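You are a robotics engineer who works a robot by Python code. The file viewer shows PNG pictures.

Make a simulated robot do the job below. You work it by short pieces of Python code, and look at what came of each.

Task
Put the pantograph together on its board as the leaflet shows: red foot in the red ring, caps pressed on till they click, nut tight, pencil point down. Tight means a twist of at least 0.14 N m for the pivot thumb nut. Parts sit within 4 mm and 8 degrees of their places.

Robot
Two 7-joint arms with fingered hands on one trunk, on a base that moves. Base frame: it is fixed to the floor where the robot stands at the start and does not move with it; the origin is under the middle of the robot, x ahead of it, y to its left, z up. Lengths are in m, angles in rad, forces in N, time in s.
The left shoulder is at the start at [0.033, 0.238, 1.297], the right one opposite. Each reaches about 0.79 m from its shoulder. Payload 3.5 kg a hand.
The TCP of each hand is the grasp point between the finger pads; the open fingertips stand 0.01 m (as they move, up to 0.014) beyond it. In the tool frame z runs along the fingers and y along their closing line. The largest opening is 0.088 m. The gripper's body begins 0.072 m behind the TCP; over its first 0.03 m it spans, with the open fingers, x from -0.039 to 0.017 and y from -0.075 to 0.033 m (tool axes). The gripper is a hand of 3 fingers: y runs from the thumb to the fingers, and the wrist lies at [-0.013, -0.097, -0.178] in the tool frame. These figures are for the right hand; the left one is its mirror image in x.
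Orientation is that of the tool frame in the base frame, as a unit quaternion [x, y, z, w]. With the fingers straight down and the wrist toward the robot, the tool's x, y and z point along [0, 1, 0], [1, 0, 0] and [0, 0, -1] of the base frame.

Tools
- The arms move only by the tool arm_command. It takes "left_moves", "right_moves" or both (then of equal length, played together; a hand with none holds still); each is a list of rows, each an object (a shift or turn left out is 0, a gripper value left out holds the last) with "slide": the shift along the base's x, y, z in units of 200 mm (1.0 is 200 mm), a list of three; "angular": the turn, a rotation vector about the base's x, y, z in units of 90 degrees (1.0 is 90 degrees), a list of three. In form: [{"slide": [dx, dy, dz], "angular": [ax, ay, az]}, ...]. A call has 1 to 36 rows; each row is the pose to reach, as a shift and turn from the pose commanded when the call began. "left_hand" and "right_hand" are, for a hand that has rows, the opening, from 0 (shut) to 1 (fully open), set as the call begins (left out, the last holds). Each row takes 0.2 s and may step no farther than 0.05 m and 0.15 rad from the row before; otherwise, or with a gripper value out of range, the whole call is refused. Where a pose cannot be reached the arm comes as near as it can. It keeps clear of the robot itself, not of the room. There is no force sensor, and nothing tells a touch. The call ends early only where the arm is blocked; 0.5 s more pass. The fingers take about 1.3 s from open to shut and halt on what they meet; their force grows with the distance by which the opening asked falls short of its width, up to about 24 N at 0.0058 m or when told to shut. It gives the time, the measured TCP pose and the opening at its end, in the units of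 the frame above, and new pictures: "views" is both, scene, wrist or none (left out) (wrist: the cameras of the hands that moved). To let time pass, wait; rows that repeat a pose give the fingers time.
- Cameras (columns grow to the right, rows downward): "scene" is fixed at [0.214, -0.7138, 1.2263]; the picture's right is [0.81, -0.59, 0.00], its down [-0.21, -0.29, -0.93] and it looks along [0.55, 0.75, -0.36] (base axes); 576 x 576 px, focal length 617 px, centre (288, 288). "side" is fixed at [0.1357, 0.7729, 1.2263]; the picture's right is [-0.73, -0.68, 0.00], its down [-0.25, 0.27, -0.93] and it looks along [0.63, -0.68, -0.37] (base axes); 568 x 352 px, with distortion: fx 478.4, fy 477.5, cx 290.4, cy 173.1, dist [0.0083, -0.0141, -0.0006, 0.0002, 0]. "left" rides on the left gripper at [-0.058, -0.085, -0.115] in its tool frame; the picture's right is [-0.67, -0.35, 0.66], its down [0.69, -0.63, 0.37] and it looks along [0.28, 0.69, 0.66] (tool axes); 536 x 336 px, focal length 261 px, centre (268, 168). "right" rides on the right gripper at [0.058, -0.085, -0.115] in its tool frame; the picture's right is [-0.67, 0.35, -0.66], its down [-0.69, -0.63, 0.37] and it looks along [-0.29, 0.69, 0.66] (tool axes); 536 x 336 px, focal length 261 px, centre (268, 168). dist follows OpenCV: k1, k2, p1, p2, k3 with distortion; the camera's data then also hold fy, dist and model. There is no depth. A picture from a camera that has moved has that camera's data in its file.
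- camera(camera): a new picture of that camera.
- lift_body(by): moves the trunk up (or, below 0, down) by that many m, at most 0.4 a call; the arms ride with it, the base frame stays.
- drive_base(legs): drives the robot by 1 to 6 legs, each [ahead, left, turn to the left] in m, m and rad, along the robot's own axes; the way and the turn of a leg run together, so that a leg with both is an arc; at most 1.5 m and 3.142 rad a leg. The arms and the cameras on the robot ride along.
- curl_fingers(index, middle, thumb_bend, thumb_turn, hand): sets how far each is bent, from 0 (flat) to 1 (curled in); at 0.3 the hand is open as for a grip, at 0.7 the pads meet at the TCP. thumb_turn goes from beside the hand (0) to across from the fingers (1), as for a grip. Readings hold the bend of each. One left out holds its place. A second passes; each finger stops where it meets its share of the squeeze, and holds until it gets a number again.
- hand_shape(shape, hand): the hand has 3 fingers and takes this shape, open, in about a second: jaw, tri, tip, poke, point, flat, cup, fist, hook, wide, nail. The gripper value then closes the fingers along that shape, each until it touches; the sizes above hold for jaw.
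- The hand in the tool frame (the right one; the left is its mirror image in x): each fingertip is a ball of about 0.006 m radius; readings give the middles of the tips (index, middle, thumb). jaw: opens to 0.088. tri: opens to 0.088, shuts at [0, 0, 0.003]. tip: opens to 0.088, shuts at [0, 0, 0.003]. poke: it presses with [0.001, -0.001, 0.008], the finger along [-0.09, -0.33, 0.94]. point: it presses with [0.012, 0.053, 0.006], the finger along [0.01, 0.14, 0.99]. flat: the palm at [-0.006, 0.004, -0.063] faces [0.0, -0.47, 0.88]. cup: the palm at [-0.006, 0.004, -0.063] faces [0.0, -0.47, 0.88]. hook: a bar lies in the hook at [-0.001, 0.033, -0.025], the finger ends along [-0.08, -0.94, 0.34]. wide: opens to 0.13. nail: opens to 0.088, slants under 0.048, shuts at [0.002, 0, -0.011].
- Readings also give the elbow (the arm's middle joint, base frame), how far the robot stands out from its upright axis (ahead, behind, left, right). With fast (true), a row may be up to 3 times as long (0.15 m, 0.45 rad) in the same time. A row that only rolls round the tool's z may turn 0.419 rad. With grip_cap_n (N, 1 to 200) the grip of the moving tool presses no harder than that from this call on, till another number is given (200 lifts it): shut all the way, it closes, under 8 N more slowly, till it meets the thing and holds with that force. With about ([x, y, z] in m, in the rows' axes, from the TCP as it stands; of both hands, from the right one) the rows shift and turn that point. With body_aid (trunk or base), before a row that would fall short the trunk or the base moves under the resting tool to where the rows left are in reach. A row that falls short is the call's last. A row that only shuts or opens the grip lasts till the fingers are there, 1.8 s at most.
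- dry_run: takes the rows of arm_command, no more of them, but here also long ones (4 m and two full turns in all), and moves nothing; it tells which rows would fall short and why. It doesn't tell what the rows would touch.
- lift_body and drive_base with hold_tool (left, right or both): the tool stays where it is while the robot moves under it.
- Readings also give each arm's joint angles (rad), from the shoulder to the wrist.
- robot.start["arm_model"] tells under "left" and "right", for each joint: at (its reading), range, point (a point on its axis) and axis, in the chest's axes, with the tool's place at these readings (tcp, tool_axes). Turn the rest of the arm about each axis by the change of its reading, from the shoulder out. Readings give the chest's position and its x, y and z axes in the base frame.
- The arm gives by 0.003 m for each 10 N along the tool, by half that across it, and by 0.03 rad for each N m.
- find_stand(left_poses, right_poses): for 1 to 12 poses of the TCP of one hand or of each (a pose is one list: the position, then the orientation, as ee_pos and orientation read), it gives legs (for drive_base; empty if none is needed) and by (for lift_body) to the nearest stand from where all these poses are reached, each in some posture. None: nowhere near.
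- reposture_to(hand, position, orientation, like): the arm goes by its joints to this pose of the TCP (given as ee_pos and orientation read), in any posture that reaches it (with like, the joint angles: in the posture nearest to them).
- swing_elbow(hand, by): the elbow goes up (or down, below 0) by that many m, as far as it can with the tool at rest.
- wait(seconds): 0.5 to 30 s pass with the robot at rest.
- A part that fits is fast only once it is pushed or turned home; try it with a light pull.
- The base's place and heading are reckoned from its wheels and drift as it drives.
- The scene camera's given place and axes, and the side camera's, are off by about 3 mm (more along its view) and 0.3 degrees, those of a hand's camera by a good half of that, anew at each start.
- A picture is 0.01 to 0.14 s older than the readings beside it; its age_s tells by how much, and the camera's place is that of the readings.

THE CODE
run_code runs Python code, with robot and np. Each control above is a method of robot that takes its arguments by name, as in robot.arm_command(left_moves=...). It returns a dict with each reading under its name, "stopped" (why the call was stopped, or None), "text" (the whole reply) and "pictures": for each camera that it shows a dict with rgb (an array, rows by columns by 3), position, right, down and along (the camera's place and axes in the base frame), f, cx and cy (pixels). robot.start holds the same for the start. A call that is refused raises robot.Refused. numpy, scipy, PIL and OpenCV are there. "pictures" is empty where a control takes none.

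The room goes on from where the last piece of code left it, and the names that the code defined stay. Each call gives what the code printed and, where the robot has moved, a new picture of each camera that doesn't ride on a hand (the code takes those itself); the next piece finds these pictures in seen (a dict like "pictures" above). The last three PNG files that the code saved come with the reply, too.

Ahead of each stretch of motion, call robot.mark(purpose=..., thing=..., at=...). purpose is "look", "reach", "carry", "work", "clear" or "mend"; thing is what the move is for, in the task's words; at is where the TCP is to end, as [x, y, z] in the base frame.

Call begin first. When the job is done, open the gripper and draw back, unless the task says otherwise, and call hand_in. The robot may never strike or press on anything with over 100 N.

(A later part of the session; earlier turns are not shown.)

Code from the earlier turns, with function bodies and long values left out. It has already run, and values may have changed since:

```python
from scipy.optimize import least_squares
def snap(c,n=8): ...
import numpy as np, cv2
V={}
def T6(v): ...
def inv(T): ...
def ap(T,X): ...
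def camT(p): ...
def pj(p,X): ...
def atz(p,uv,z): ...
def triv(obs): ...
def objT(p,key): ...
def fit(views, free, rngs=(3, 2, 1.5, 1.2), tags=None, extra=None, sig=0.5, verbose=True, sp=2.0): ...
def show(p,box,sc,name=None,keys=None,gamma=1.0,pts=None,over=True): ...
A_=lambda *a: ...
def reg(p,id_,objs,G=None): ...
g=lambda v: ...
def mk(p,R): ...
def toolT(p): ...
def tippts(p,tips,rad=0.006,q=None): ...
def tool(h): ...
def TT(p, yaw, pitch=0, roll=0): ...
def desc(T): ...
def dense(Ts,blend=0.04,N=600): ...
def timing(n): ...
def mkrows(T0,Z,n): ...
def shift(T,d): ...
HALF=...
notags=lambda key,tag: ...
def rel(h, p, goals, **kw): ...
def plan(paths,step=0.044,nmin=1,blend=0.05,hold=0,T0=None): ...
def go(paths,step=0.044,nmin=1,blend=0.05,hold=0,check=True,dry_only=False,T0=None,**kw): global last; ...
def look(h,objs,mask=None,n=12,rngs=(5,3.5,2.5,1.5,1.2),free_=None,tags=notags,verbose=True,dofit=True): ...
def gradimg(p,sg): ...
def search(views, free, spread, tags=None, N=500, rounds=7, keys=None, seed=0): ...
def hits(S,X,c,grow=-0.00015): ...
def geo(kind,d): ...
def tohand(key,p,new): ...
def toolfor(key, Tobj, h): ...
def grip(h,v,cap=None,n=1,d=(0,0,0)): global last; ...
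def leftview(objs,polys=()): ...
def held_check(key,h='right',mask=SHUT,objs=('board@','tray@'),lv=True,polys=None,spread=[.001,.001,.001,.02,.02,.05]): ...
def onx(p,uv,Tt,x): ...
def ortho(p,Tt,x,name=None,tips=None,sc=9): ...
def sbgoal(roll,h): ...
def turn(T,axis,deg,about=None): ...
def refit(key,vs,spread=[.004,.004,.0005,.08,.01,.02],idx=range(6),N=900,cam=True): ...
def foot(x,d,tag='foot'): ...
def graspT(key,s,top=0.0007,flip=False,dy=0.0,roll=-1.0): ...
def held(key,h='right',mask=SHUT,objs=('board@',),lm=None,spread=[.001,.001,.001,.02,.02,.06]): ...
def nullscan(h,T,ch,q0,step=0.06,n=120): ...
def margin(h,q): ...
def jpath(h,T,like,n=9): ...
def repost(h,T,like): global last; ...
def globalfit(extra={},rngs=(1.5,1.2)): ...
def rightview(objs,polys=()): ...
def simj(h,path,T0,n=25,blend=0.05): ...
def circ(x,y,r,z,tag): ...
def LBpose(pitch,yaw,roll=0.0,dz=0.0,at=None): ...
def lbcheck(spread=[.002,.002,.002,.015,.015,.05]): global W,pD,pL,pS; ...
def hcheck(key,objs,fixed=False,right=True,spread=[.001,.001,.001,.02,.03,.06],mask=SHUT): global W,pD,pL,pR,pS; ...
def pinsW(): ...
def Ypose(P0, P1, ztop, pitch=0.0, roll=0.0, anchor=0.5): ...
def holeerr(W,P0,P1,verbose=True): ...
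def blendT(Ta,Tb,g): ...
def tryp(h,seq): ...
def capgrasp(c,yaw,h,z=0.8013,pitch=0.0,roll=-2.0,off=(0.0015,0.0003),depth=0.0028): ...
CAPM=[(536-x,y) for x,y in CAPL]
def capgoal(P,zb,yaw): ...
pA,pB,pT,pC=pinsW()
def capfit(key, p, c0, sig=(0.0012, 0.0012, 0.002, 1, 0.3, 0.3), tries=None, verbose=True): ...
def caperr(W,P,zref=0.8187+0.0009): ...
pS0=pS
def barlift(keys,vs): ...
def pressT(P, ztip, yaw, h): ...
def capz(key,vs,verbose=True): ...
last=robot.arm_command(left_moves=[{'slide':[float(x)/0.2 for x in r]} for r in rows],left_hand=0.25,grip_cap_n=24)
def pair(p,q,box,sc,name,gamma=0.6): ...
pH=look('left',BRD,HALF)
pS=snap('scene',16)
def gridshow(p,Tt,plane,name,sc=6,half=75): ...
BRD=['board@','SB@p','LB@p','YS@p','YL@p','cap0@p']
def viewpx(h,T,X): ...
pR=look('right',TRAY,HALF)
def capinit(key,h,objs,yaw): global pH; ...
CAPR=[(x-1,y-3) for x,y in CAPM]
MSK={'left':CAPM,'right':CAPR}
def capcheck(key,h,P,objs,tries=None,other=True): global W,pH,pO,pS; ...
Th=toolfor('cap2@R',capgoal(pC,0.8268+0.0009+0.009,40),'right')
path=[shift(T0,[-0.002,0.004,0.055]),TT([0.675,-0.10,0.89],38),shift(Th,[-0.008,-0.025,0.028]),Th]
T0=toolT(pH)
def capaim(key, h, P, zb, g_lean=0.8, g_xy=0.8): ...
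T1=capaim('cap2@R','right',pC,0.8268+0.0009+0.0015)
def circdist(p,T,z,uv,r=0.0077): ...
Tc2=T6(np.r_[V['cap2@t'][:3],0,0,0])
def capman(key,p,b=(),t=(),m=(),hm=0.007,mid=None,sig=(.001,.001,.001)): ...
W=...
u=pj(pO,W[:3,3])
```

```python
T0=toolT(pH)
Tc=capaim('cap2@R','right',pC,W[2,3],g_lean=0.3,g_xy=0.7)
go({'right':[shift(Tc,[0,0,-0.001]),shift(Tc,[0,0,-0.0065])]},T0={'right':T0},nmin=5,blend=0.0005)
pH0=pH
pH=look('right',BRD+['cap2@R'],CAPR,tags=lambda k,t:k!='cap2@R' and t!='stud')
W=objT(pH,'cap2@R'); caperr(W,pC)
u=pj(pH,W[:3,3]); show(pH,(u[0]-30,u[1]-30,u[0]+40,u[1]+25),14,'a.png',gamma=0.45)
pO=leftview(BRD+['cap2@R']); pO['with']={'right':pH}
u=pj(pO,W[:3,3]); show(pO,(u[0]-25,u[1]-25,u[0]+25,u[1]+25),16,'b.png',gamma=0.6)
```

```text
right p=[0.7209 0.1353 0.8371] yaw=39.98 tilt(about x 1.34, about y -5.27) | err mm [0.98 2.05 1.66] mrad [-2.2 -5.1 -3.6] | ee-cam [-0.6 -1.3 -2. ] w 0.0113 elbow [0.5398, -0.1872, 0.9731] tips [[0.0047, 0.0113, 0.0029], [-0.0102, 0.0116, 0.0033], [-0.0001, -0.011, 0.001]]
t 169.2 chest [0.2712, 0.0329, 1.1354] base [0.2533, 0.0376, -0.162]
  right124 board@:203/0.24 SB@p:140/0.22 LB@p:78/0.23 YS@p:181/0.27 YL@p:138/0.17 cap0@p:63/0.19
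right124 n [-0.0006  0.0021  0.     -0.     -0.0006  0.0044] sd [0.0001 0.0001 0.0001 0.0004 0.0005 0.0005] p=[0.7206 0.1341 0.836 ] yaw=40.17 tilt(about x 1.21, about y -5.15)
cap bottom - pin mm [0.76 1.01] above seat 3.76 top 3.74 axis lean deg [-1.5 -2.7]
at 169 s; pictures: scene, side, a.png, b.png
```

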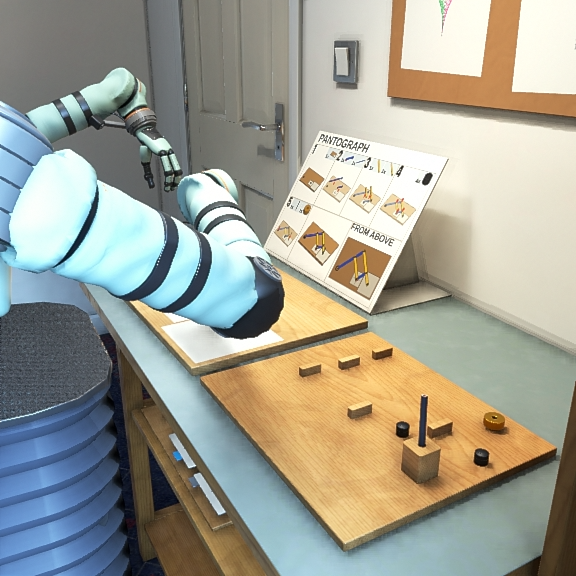

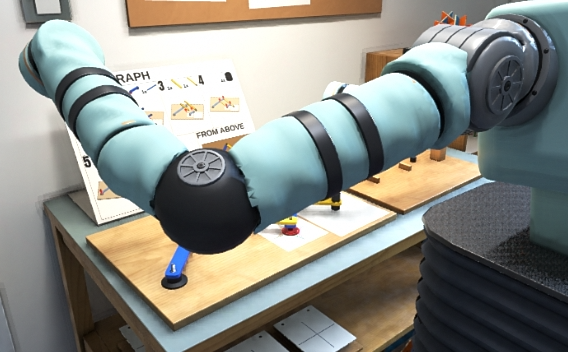

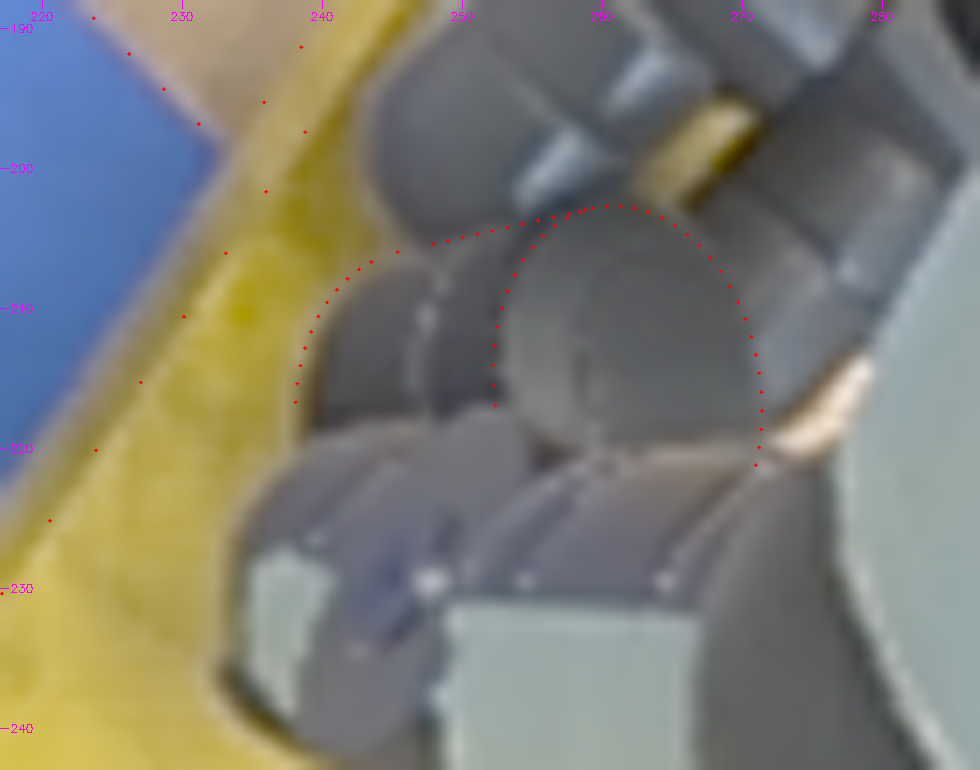

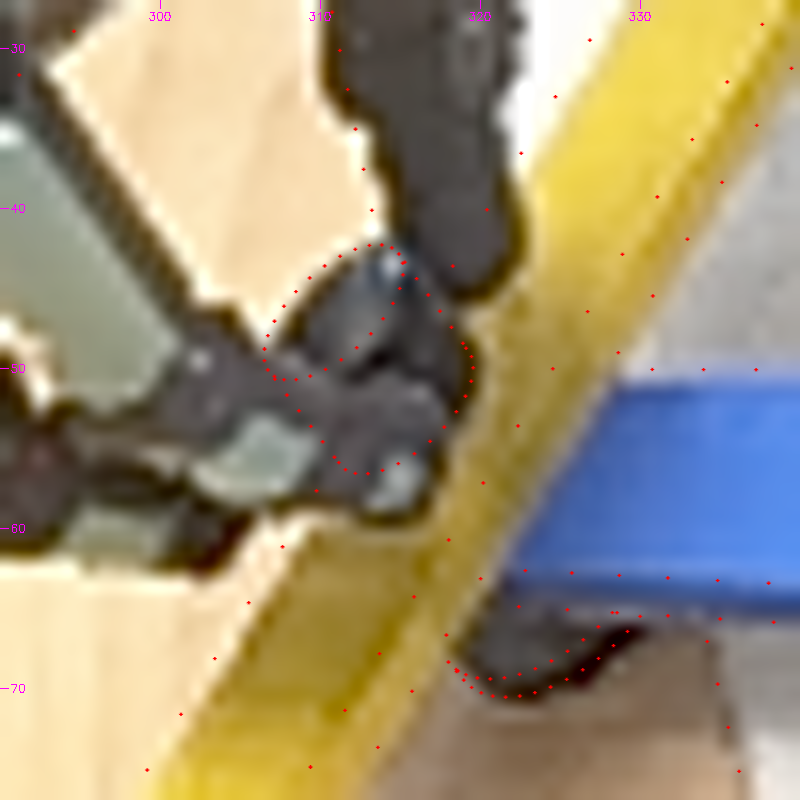

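```python
def pressT(P,ztcp,yaw,h):
    T=TT([0,0,0],yaw,0,-2.0); ox=0.0014 if h=='left' else -0.0008
    T[:3,3]=np.array([P[0],P[1],ztcp-0.0088])-T[:3,:3]@np.array([ox,-0.001,0.0088]); return T
OPENL=[(0,150),(58,178),(136,122),(186,110),(206,116),(246,135),(262,158),(285,175),(291,192),(285,203),(272,214),(258,214),(258,232),(277,232),(300,230),(311,238),(312,256),(272,278),(226,280),(170,238),(151,290),(111,336),(0,336)]
SHUTL=[(0,150),(58,178),(136,122),(186,110),(206,116),(246,135),(275,170),(295,195),(303,212),(300,234),(288,243),(262,254),(226,262),(170,238),(151,290),(111,336),(0,336)]
def mir(poly,h): return [(536-x-(1 if h=='right' else 0),y-(3 if h=='right' else 0)) for x,y in poly]
def release_up(h,P,yaw):
    global last
    T0=toolT(pH); Tu=pressT(P,0.849,yaw,h)
    robot.mark(purpose='work',thing='cap',at=[float(v) for v in pressT(P,0.844,yaw,h)[:3,3]])
    a=plan({h:[shift(T0,[0,0,0.006]),Tu]},nmin=4,blend=0.003,T0={h:T0})
    a[h+'_moves']=[{'slide':[0,0,-0.001/0.2]}]*2+a[h+'_moves']
    last=robot.arm_command(**a,**{h+'_hand':0.28},grip_cap_n=24); print(last[h+'_grip_width'],last['stopped'])
def capheight(h,key,P,poly,objs,tag=''):
    global pH,pO
    pH=look(h,objs,mir(poly,h)); 
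    if key not in V: V[key]=np.array([P[0],P[1],0.8205,0,0,0])
    capz(key,[pH])
    u=pj(pH,V[key][:3]); show(pH,(u[0]-35,u[1]-35,u[0]+35,u[1]+25),14,'a.png',gamma=0.5)
    pO=leftview(objs+[key],) ; u=pj(pO,V[key][:3]); show(pO,(u[0]-25,u[1]-25,u[0]+25,u[1]+25),16,'b.png',gamma=0.6)
    HIST[key+tag]=(pH,pO,V[key].copy())
HIST={}
release_up('right',pC,40)
capheight('right','cap2@p',pC,OPENL,BRD,'pre')
```

```text
0.0238 None
  right126 board@:193/0.27 SB@p:129/0.24 LB@p:84/0.25 YS@p:165/0.38 YL@p:115/0.20 cap0@p:62/0.15
right126 n [-0.0003  0.0013  0.     -0.0015 -0.0018  0.0034] sd [0.0001 0.0001 0.0001 0.0004 0.0005 0.0005] p=[0.7215 0.1326 0.8488] yaw=40.10 tilt(about x -1.76, about y -0.00)
cap2@p score 63.5 above seat mm 0.78 xy [-0.08  0.18] tilt [ 1.  -0.4] sd z 0.43
at 171 s; pictures: scene, side, a.png, b.png
```

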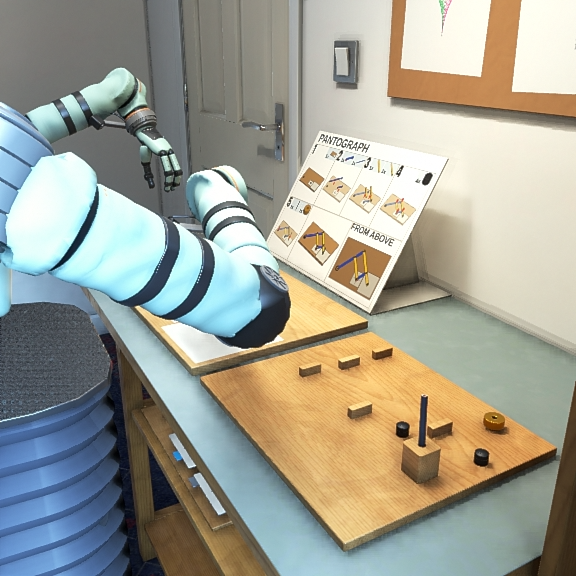

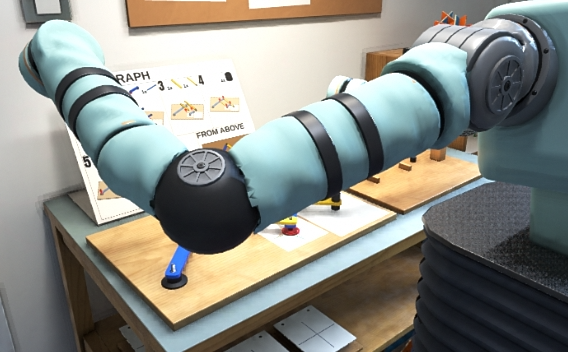

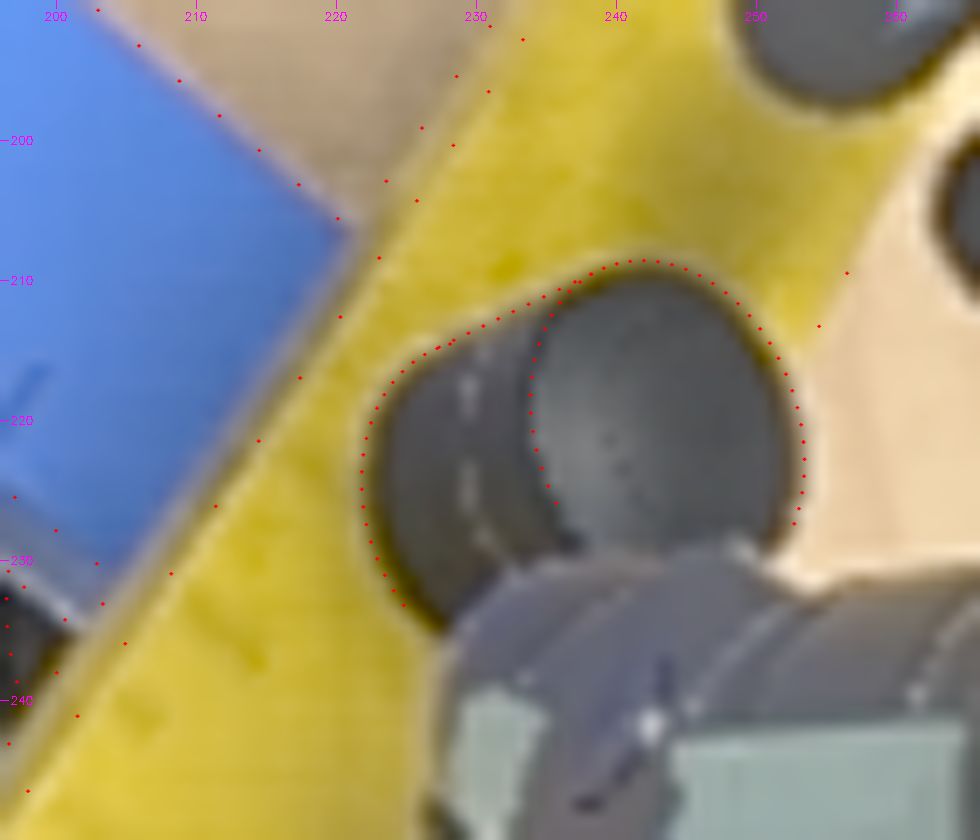

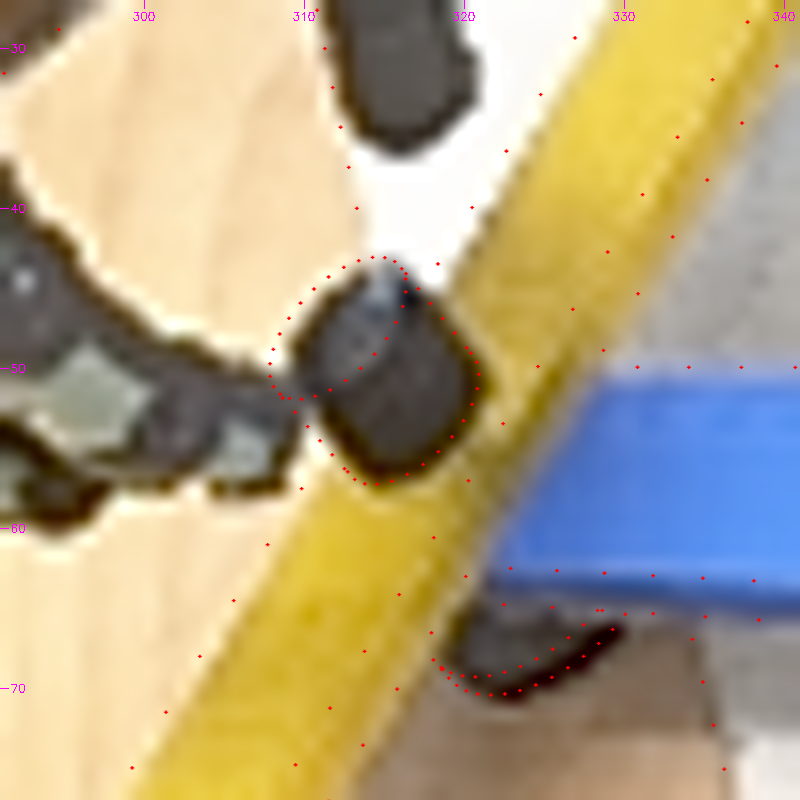

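```python
def press(h,P,yaw,zcmd=0.8355):
    global last,pH
    T0=toolT(pH); Tc=pressT(P,zcmd,yaw,h); d=Tc[:3,3]-T0[:3,3]; d[:2]*=0.6
    zs=[0,-0.0004,-0.002,d[2]*0.4,d[2]*0.62,d[2]*0.82,d[2]]
    rows=[[d[0]*min(1,(i+1)/2),d[1]*min(1,(i+1)/2),z] for i,z in enumerate(zs)]
    last=robot.arm_command(**{h+'_moves':[{'slide':[float(x)/0.2 for x in r]} for r in rows],h+'_hand':0.0},grip_cap_n=12); print(last['stopped'],last[h+'_fingertips'],last['time'],[l for l in last['text'].split('\n') if 'reach' in l or 'block' in l])
    pH=look(h,BRD,mir(SHUTL,h)); T=toolT(pH); print('held up by mm %.1f'%((T[2,3]-zcmd)*1000))
    u=pj(pH,[P[0],P[1],0.82]); show(pH,(u[0]-35,u[1]-35,u[0]+45,u[1]+25),12,'c.png',gamma=0.5)
    go({h:[shift(T,[0,0,0.848-zcmd])]},T0={h:T},nmin=3)
press('right',pC,40)
capheight('right','cap2@p',pC,SHUTL,BRD,'post')
```

```text
None [[0.0052, 0.002, 0.0028], [-0.0101, -0.0003, 0.0022], [-0.0005, -0.0024, 0.0014]] 173.3 []
  right128 board@:193/0.20 SB@p:133/0.21 LB@p:83/0.22 YS@p:171/0.38 YL@p:123/0.20 cap0@p:61/0.19
right128 n [ 0.0008  0.0014 -0.0006 -0.0014 -0.0007  0.0033] sd [0.0001 0.0001 0.0001 0.0004 0.0005 0.0005] p=[0.7219 0.1336 0.8451] yaw=40.27 tilt(about x -2.01, about y 0.00)
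held up by mm 9.6
right p=[0.7231 0.1332 0.8502] yaw=40.00 tilt(about x -1.67, about y -0.07) | err mm [ 1.26 -0.41 -7.45] mrad [-4.7  3.7 -4.9] | ee-cam [-0.2 -0.  -1.7] w 0.0001 elbow [0.5358, -0.2002, 0.9662] tips [[0.0052, 0.002, 0.0028], [-0.0101, -0.0003, 0.0022], [-0.0005, -0.0024, 0.0014]]
t 174.3 chest [0.2714, 0.0335, 1.1371] base [0.2533, 0.0376, -0.162]
  right129 board@:192/0.20 SB@p:124/0.22 LB@p:82/0.23 YS@p:166/0.38 YL@p:118/0.22 cap0@p:61/0.17
right129 n [-0.0017  0.0015  0.0008 -0.0003 -0.0009  0.0025] sd [0.0001 0.0001 0.0001 0.0004 0.0005 0.0005] p=[0.7225 0.133  0.848 ] yaw=40.12 tilt(about x -1.73, about y 0.00)
cap2@p score 47.3 above seat mm -0.11 xy [-0.2   0.13] tilt [ 1.8 -0.2] sd z 0.58
at 174 s; pictures: scene, side, c.png, a.png, b.png
```

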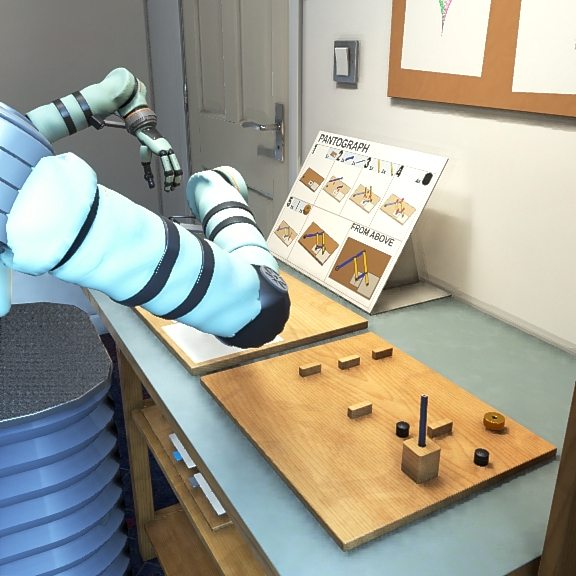

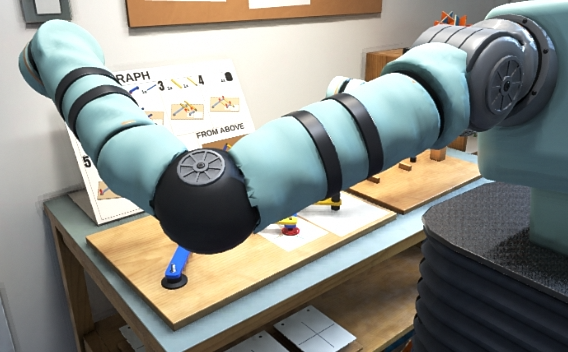

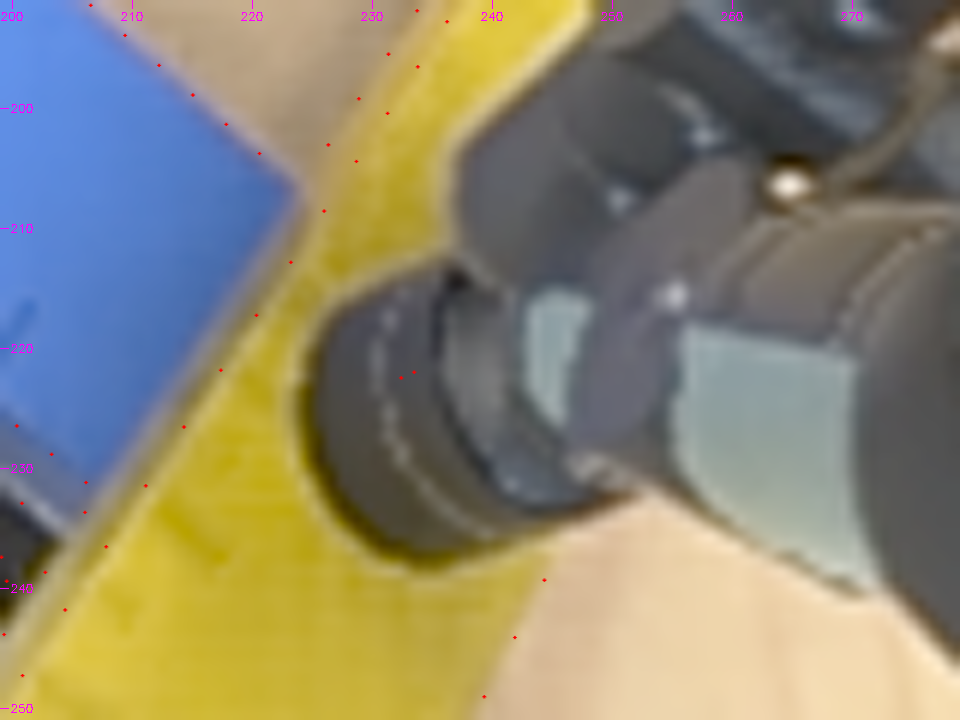

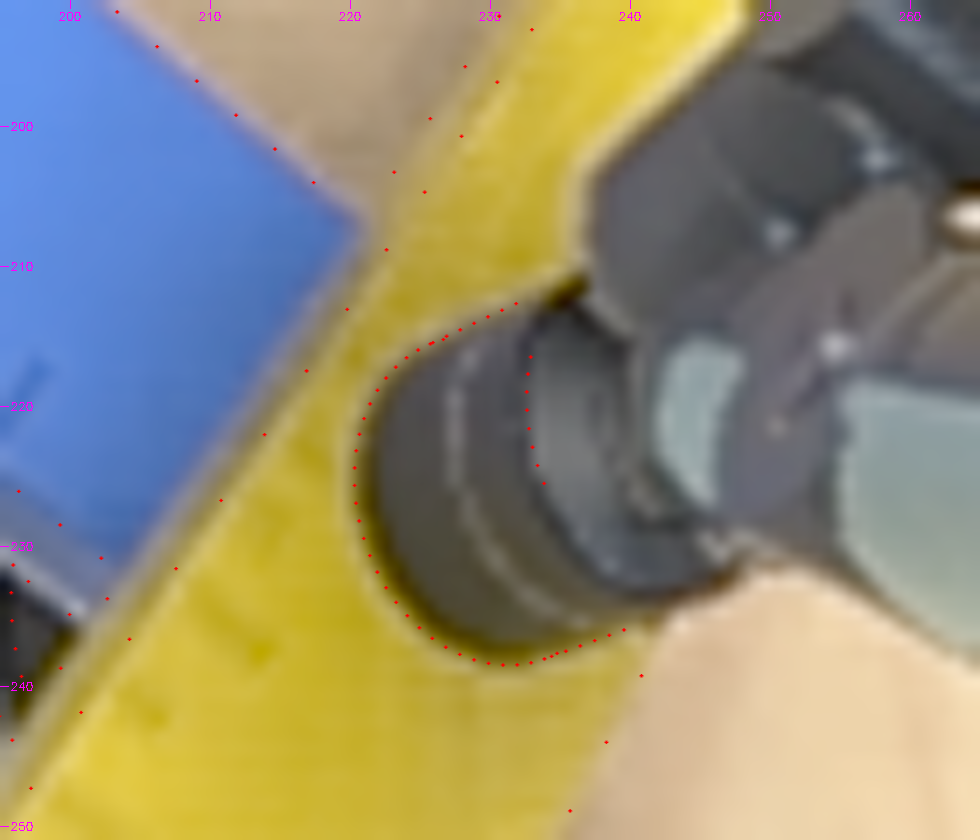

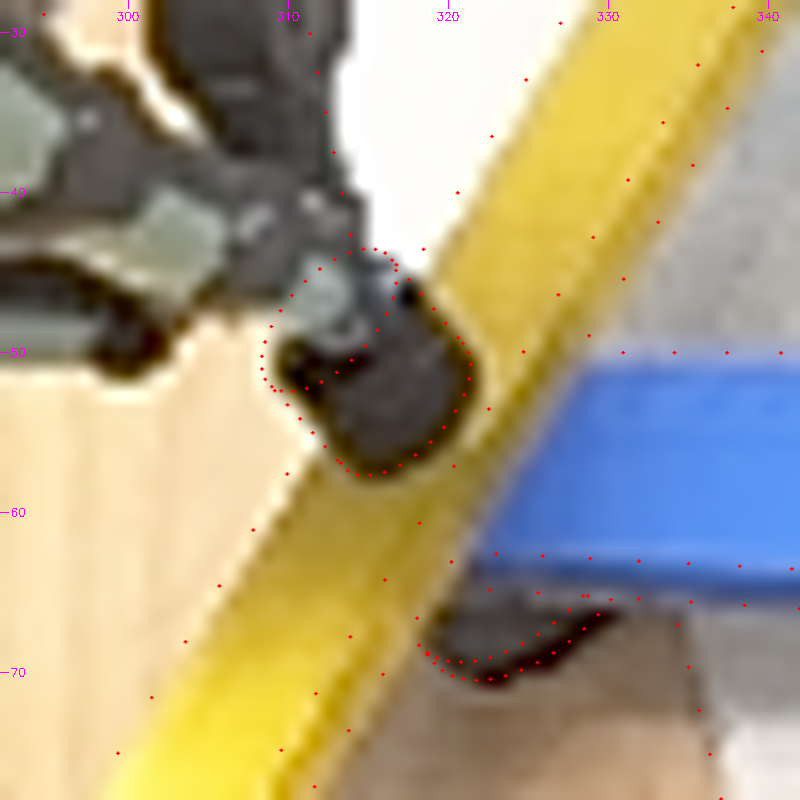

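```python
def pull(h,P,yaw,lift=0.003,keys=('SB@p','YL@p'),z=0.833):
    global last,pH,pO
    T0=toolT(pH); Tg=capgrasp(P,yaw,h,z=z,off=(0.0013,0.001)); d=Tg[:3,3]-T0[:3,3]; d[:2]*=0.7
    robot.mark(purpose='work',thing='cap',at=[float(v) for v in Tg[:3,3]])
    rows=[[0,0,0.0003],[d[0]*.5,d[1]*.5,-0.001],[d[0],d[1],d[2]*.45],[d[0],d[1],d[2]*.85],[d[0],d[1],d[2]]]
    last=robot.arm_command(**{h+'_moves':[{'slide':[float(x)/0.2 for x in r]} for r in rows],h+'_hand':0.25},grip_cap_n=24)
    grip(h,0.115,cap=6,n=3)
    p1=look(h,BRD,MSK[h]); q1=leftview(BRD)
    last=robot.arm_command(**{h+'_moves':[{'slide':[0,0,lift*u/0.2]} for u in (0.4,0.8,1)]})
    p2=snap(h,12); q2=leftview(BRD)
    u=pj(p1,[P[0],P[1],0.82]); pair(p1,p2,(u[0]-60,u[1]-45,u[0]+40,u[1]+35),6,'a.png',0.5)
    u=pj(q1,[P[0],P[1],0.82]); pair(q1,q2,(u[0]-25,u[1]-25,u[0]+25,u[1]+25),12,'b.png')
    for q in (q1,q2):
        fit([q],{'n_'+q['id']:None},rngs=(2,1.5,1.2),tags=lambda k,t:k=='board@' and t!='stud',verbose=False)
    return p1,q1,p2,q2
r_=pull('right',pC,40)
```

```text
grip right 0.012 [[0.0047, 0.0112, 0.0023], [-0.0093, 0.0118, 0.0022], [-0.0003, -0.0112, 0.0016]] None t 177.7
  right131 board@:195/0.37 SB@p:131/0.41 LB@p:78/0.18 YS@p:173/0.39 YL@p:137/0.29 cap0@p:62/0.18
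right131 n [-0.0008  0.0002 -0.0007  0.0015  0.0011  0.0025] sd [0.0001 0.0001 0.0001 0.0004 0.0004 0.0005] p=[0.7222 0.1325 0.8319] yaw=40.02 tilt(about x -1.70, about y -0.08)
at 179 s; pictures: scene, side, a.png, b.png
```

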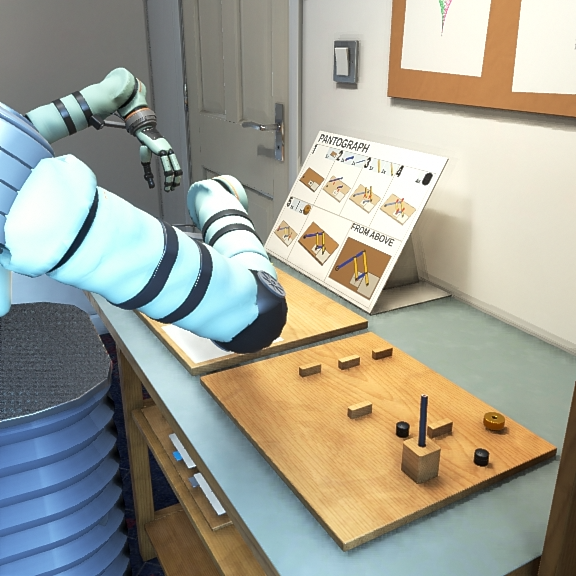

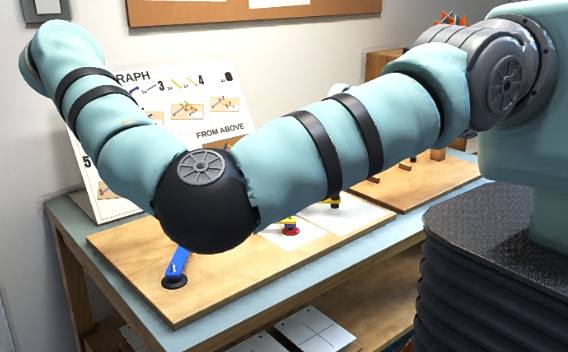

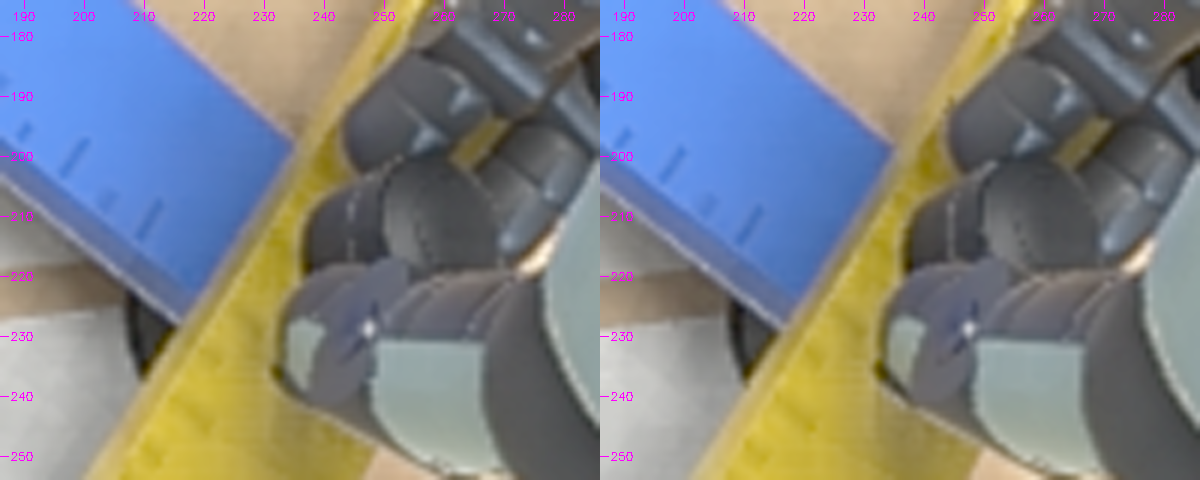

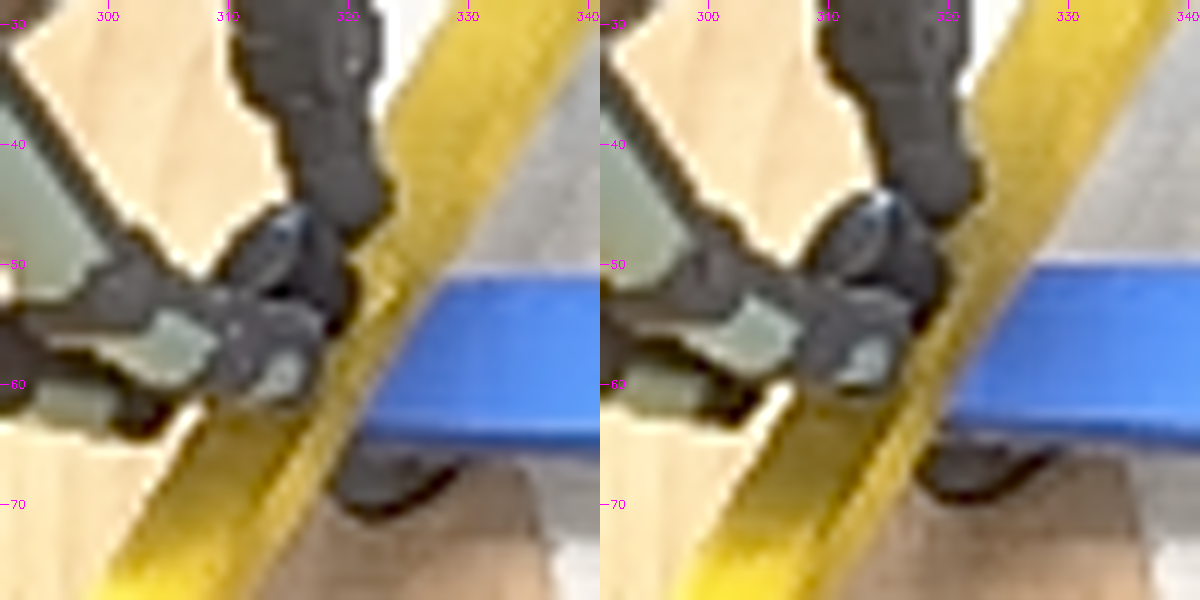

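```python
def setdown(h,lift=0.003):
    global last
    last=robot.arm_command(**{h+'_moves':[{'slide':[0,0,-lift*u/0.2]} for u in (0.6,1)]})
    robot.mark(purpose='clear',thing='cap',at=[float(v) for v in np.array(last[h+'_ee_pos'])+[0,0,0.05]])
    grip(h,0.34,cap=24)
setdown('right')
V['cap2@p']=np.array([pC[0],pC[1],0.8196,0,0,0]); BRD=BRD+['cap2@p']
pH=look('right',BRD,HALF); pO=leftview(BRD); fit([pO],{'n_'+pO['id']:None},tags=lambda k,t:k=='board@' and t!='stud',verbose=False)
barlift(['SB@p','YL@p','YS@p'],[pH,pO])
TRAY=['board@','tray@','cap1@t','cap3@t','nut@t','pen@t']
gC=capgrasp(V['cap3@t'],-5,'right',z=0.8032,off=(0.0013,0.001))
T0=toolT(pH)
path=[shift(T0,[0,0,0.05]),TT([0.735,-0.12,0.90],15),shift(gC,[0.004,0.02,0.085]),shift(gC,[0,0,0.024])]
robot.mark(purpose='reach',thing='cap',at=[float(v) for v in gC[:3,3]])
go({'right':path},T0={'right':T0})
print(last['right_joint angles'],[l for l in last['text'].split('\n') if 'reach' in l])
pR=look('right',TRAY,HALF)
show(pR,(0,0,536,336),2,'a.png',pts=tippts(pR,last['right_fingertips']))
```

```text
grip right 0.0293 [[0.0043, 0.0202, 0.0033], [-0.009, 0.0211, 0.0028], [-0.001, -0.0207, 0.0021]] None t 180.9
  right134 board@:191/0.25 SB@p:134/0.55 LB@p:78/0.14 YS@p:175/0.39 YL@p:126/0.17 cap0@p:62/0.22 cap2@p:67/0.45
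right134 n [-0.      0.0015 -0.0005 -0.0006  0.0002  0.0022] sd [0.0001 0.0001 0.0001 0.0004 0.0004 0.0005] p=[0.7219 0.1329 0.8326] yaw=40.01 tilt(about x -1.69, about y -0.04)
SB@p end shifts mm [[-0.1, 0.15, -0.42], [0.65, 0.81, 0.04]]
YL@p end shifts mm [[0.27, 0.49, 0.56], [0.36, 0.37, 0.46]]
YS@p end shifts mm [[0.02, -0.23, 0.21], [0.04, -0.26, -0.1]]
right p=[ 0.7241 -0.3824  0.8278] yaw=-4.86 tilt(about x -2.11, about y 0.08) | err mm [ 1.05 -1.1   0.67] mrad [ 1.2 -2.1  2.4] | ee-cam [ 0.4 -0.8 -0.8] w 0.0295 elbow [0.3417, -0.4731, 0.994] tips [[0.0054, 0.0212, 0.0031], [-0.009, 0.0211, 0.0028], [-0.001, -0.0207, 0.0021]]
t 184.6 chest [0.2703, 0.0319, 1.1368] base [0.2533, 0.0376, -0.162]
[0.475, 1.063, -0.384, 1.834, 1.098, -1.234, 0.902] []
  right136 tray@:40/0.08 cap1@t:101/0.40 cap3@t:86/0.17 nut@t:119/0.20 pen@t:12/0.44
right136 n [-0.0003  0.0001 -0.0003  0.0003  0.0006 -0.0005] sd [0.0002 0.0001 0.0001 0.0006 0.0011 0.0006] p=[ 0.7237 -0.3822  0.8278] yaw=-4.91 tilt(about x -2.12, about y 0.06)
at 185 s; pictures: scene, side, a.png
```

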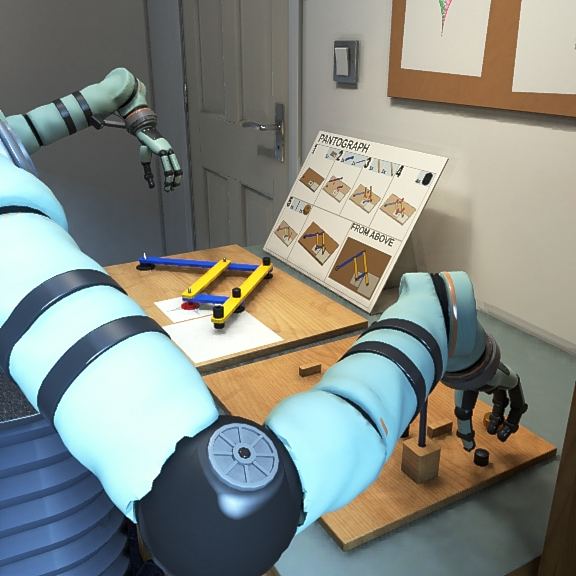

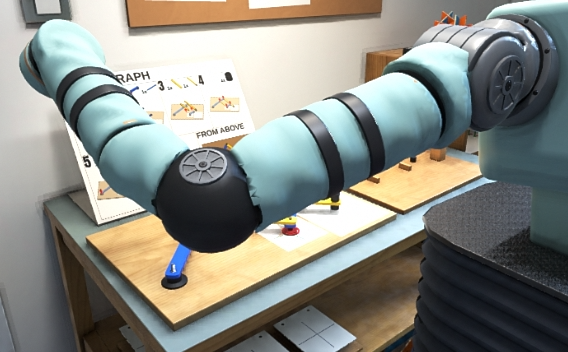

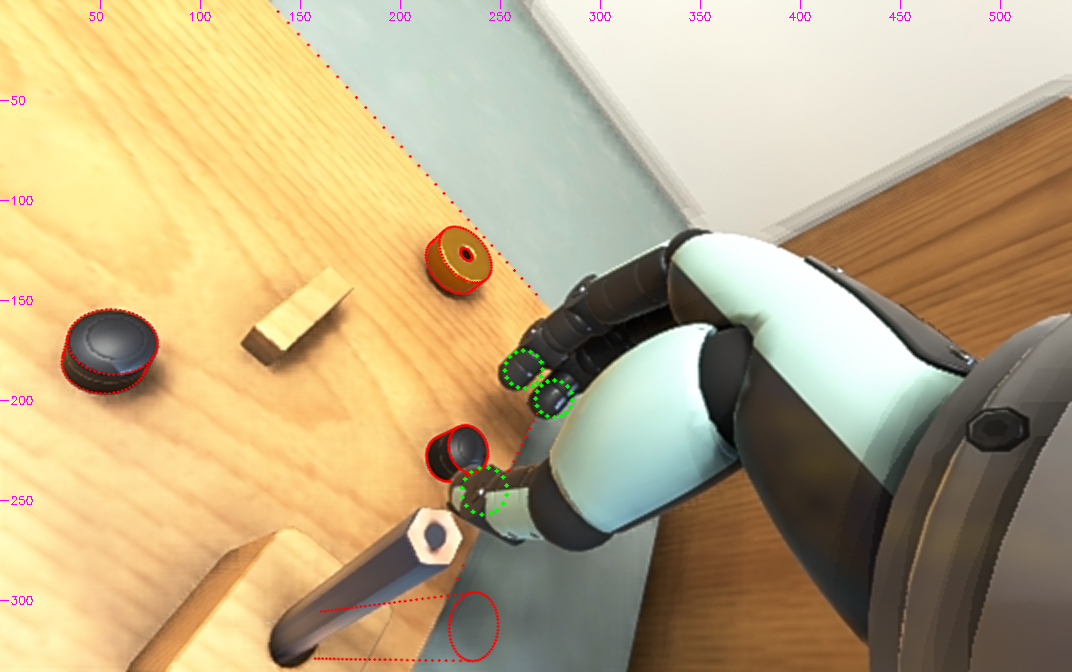

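```python
pS=snap('scene',16); reg(pS,None,TRAY)
show(pS,(395,380,455,470),10,'b.png',over=False,gamma=0.6)
show(pR,(110,235,260,336),7,'a.png',over=False,gamma=0.7)
print([k for k in HIST], )
q=HIST['cap2@ppre'][1]
top=triv([(pR,(217,267.5)),(pS0,(423.3,396.5))]); base=atz(pR,(146,322),0.8263); print(top,base,np.degrees(np.arctan2(np.linalg.norm((top-base)[:2]),top[2]-base[2])))
print(ap(inv(gC),top))
```

```text
['cap2@ppre', 'cap2@ppost']
[ 0.6623 -0.3455  0.8798] [ 0.6547 -0.3545  0.8263] 12.475176443515817
[ 0.0304 -0.0608 -0.0788]
at 185 s; pictures: b.png, a.png
```

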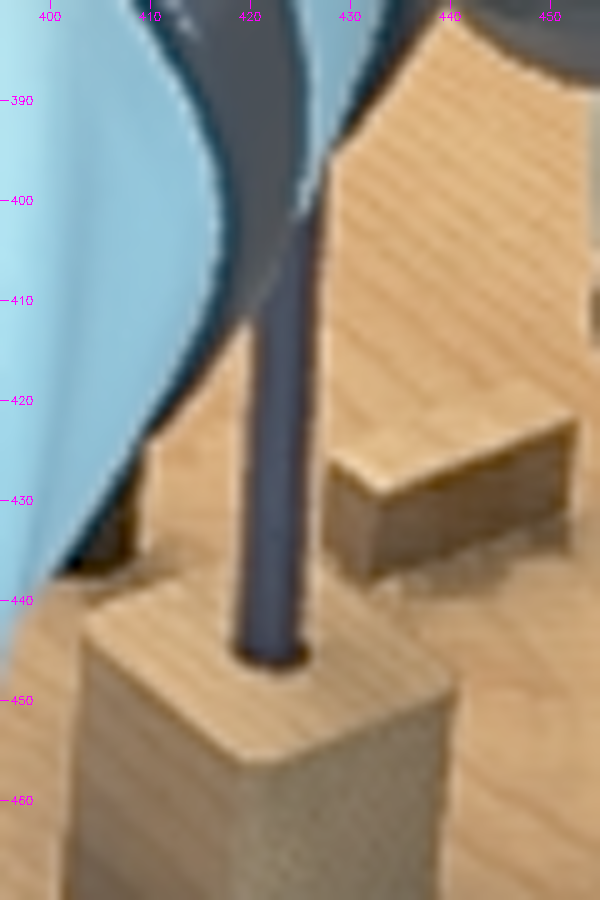

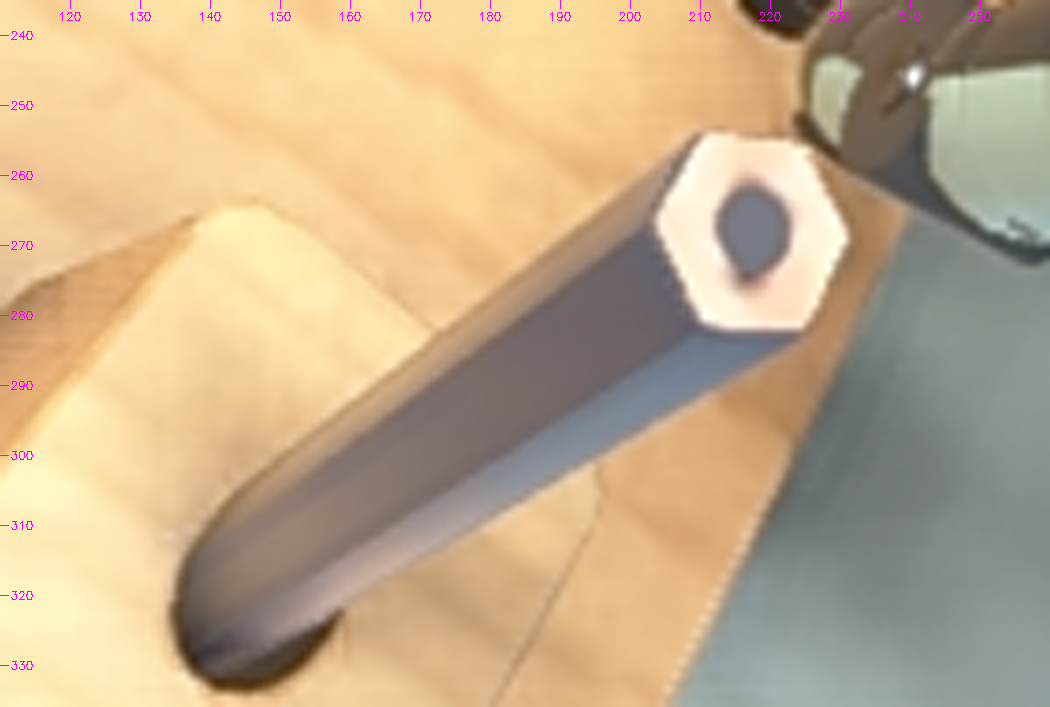

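```python
print([np.round(atz(pR,(217,267.5),z),4) for z in (0.878,0.882,0.886)], camT(pR)[:3,3])
TRAY=['board@','tray@','cap1@t','cap3@t','nut@t']
pPen1=pR
T0=toolT(pR)
Tg=gC.copy(); Tg[:2,3]=T0[:2,3]+0.7*(gC[:2,3]-T0[:2,3])
go({'right':[shift(Tg,[0,0,0.012]),shift(Tg,[0,0,-0.0002])]},T0={'right':T0},nmin=4,blend=0.004)
pR=look('right',TRAY,HALF); pPen2=pR
print('cap in tool',ap(inv(toolT(pR)),V['cap3@t'][:3]+[0,0,0.008]))
show(pR,(0,0,536,336),2,'a.png',pts=tippts(pR,last['right_fingertips']))
```

```text
[array([ 0.6638, -0.3469,  0.878 ]), array([ 0.6622, -0.3449,  0.882 ]), array([ 0.6605, -0.3429,  0.886 ])] [ 0.6388 -0.3174  0.938 ]
right p=[ 0.7241 -0.3801  0.8042] yaw=-4.99 tilt(about x -2.17, about y 0.07) | err mm [0.92 1.47 1.26] mrad [ 1.  -3.   0.2] | ee-cam [-0.9 -0.6 -1. ] w 0.0297 elbow [0.3424, -0.4663, 0.982] tips [[0.0054, 0.0212, 0.0031], [-0.009, 0.0211, 0.0028], [-0.001, -0.0207, 0.0021]]
t 185.5 chest [0.2702, 0.0319, 1.1368] base [0.2533, 0.0376, -0.162]
  right137 tray@:29/0.08 cap1@t:105/0.44 cap3@t:105/0.21 nut@t:122/0.22
right137 n [-0.0009  0.0012 -0.0012 -0.0004  0.0001 -0.0003] sd [0.0002 0.0001 0.0001 0.0006 0.0011 0.0007] p=[ 0.7223 -0.3799  0.804 ] yaw=-4.99 tilt(about x -2.16, about y 0.05)
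cap in tool [-0.0027  0.0018  0.0054]
at 186 s; pictures: scene, side, a.png
```

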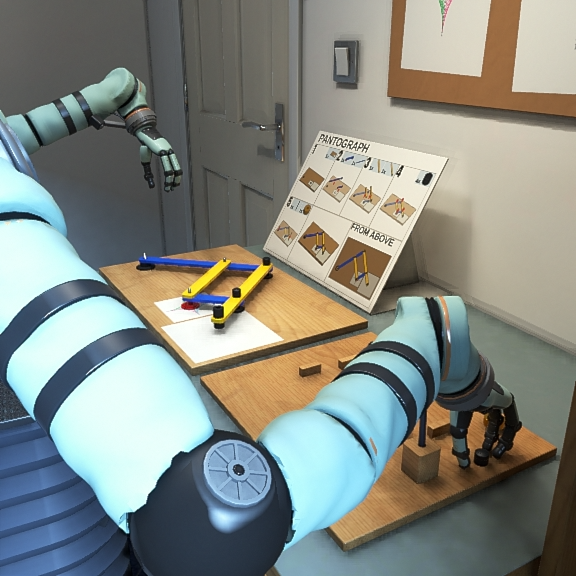

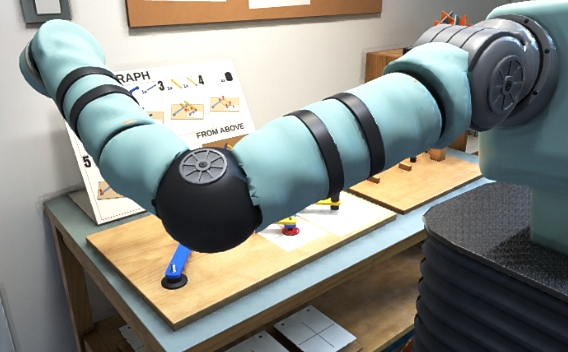

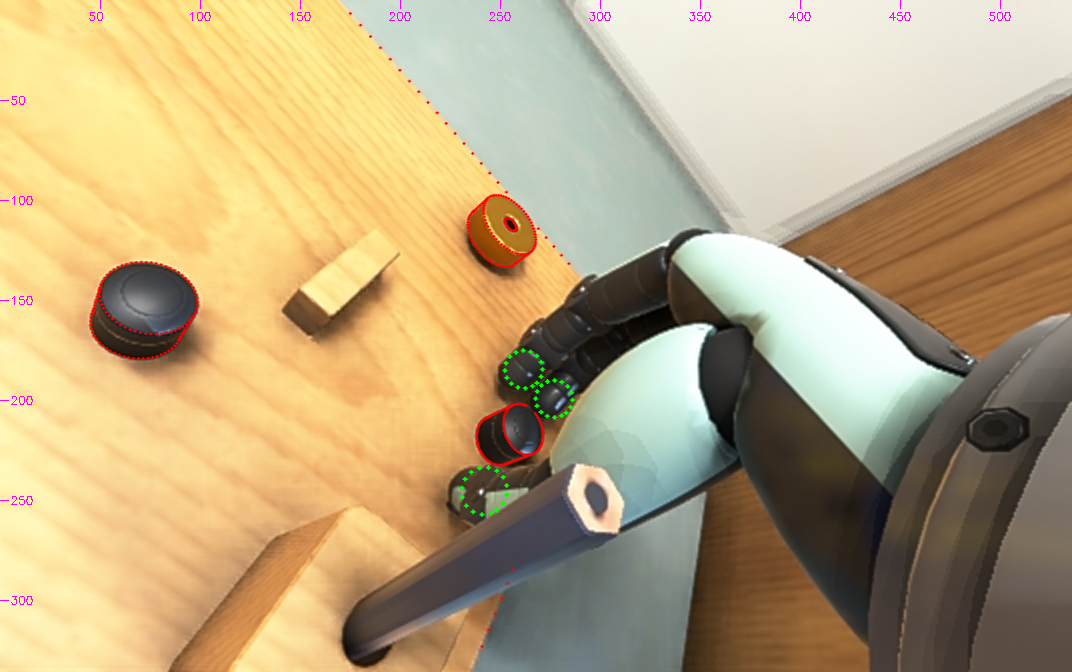

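```python
top=triv([(pPen1,(217,267.5)),(pPen2,(298,249))]); base=atz(pPen2,(183,320),0.8263); print('pencil top',top,'base',base)
T0=toolT(pR); e=ap(inv(T0),V['cap3@t'][:3]+[0,0,0.008])-[-0.0013,0.001,0.0046]; d=T0[:3,:3]@e*0.8; print(d)
grip('right',0.118,cap=6,n=5,d=d)
def capinit(key,h,objs,yaw):
    global pH
    pH=look(h,[k for k in objs if k!=key],MSK[h])
    V[key][3]=np.radians(yaw); new=key.split('@')[0]+('@L' if h=='left' else '@R'); c0=tohand(key,pH,new).copy(); pH['objs']=pH['objs']+[new]
    b=capfit(new,pH,c0,verbose=False,sig=(.001,.001,.0006,1,.1,.1),tries=[(0,0),(.08,0),(-.08,0),(0,.08),(0,-.08)])
    print('score %.1f'%b[0],np.round(V[new],4),'change',np.round((V[new]-c0)[:3]*1000,2),np.round(np.degrees(V[new]-c0)[4:],1))
    u=pj(pH,objT(pH,new)[:3,3]); show(pH,(u[0]-30,u[1]-30,u[0]+40,u[1]+25),14,'a.png',gamma=0.45); return new
capinit('cap3@t','right',TRAY,-5)
```

```text
pencil top [ 0.6628 -0.3457  0.8804] base [ 0.6546 -0.3544  0.8263]
[ 0.0005 -0.0011 -0.0006]
grip right 0.0117 [[0.005, 0.0089, 0.0032], [-0.0092, 0.0101, 0.0029], [0.0004, -0.0118, 0.0018]] None t 186.9
  right138 tray@:30/0.09 cap1@t:106/0.32 nut@t:121/0.21
right138 n [-0.0003  0.0008 -0.0018 -0.0011  0.001   0.0004] sd [0.0002 0.0001 0.0001 0.0008 0.0012 0.0007] p=[ 0.7223 -0.3812  0.8034] yaw=-4.91 tilt(about x -2.08, about y 0.07)
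score 24.7 [ 0.0008 -0.0014 -0.0113 -0.0024  0.1014 -0.0128] change [-1.7  -0.43 -0.22] [ 3.8 -0.6]
at 187 s; pictures: scene, side, a.png
```

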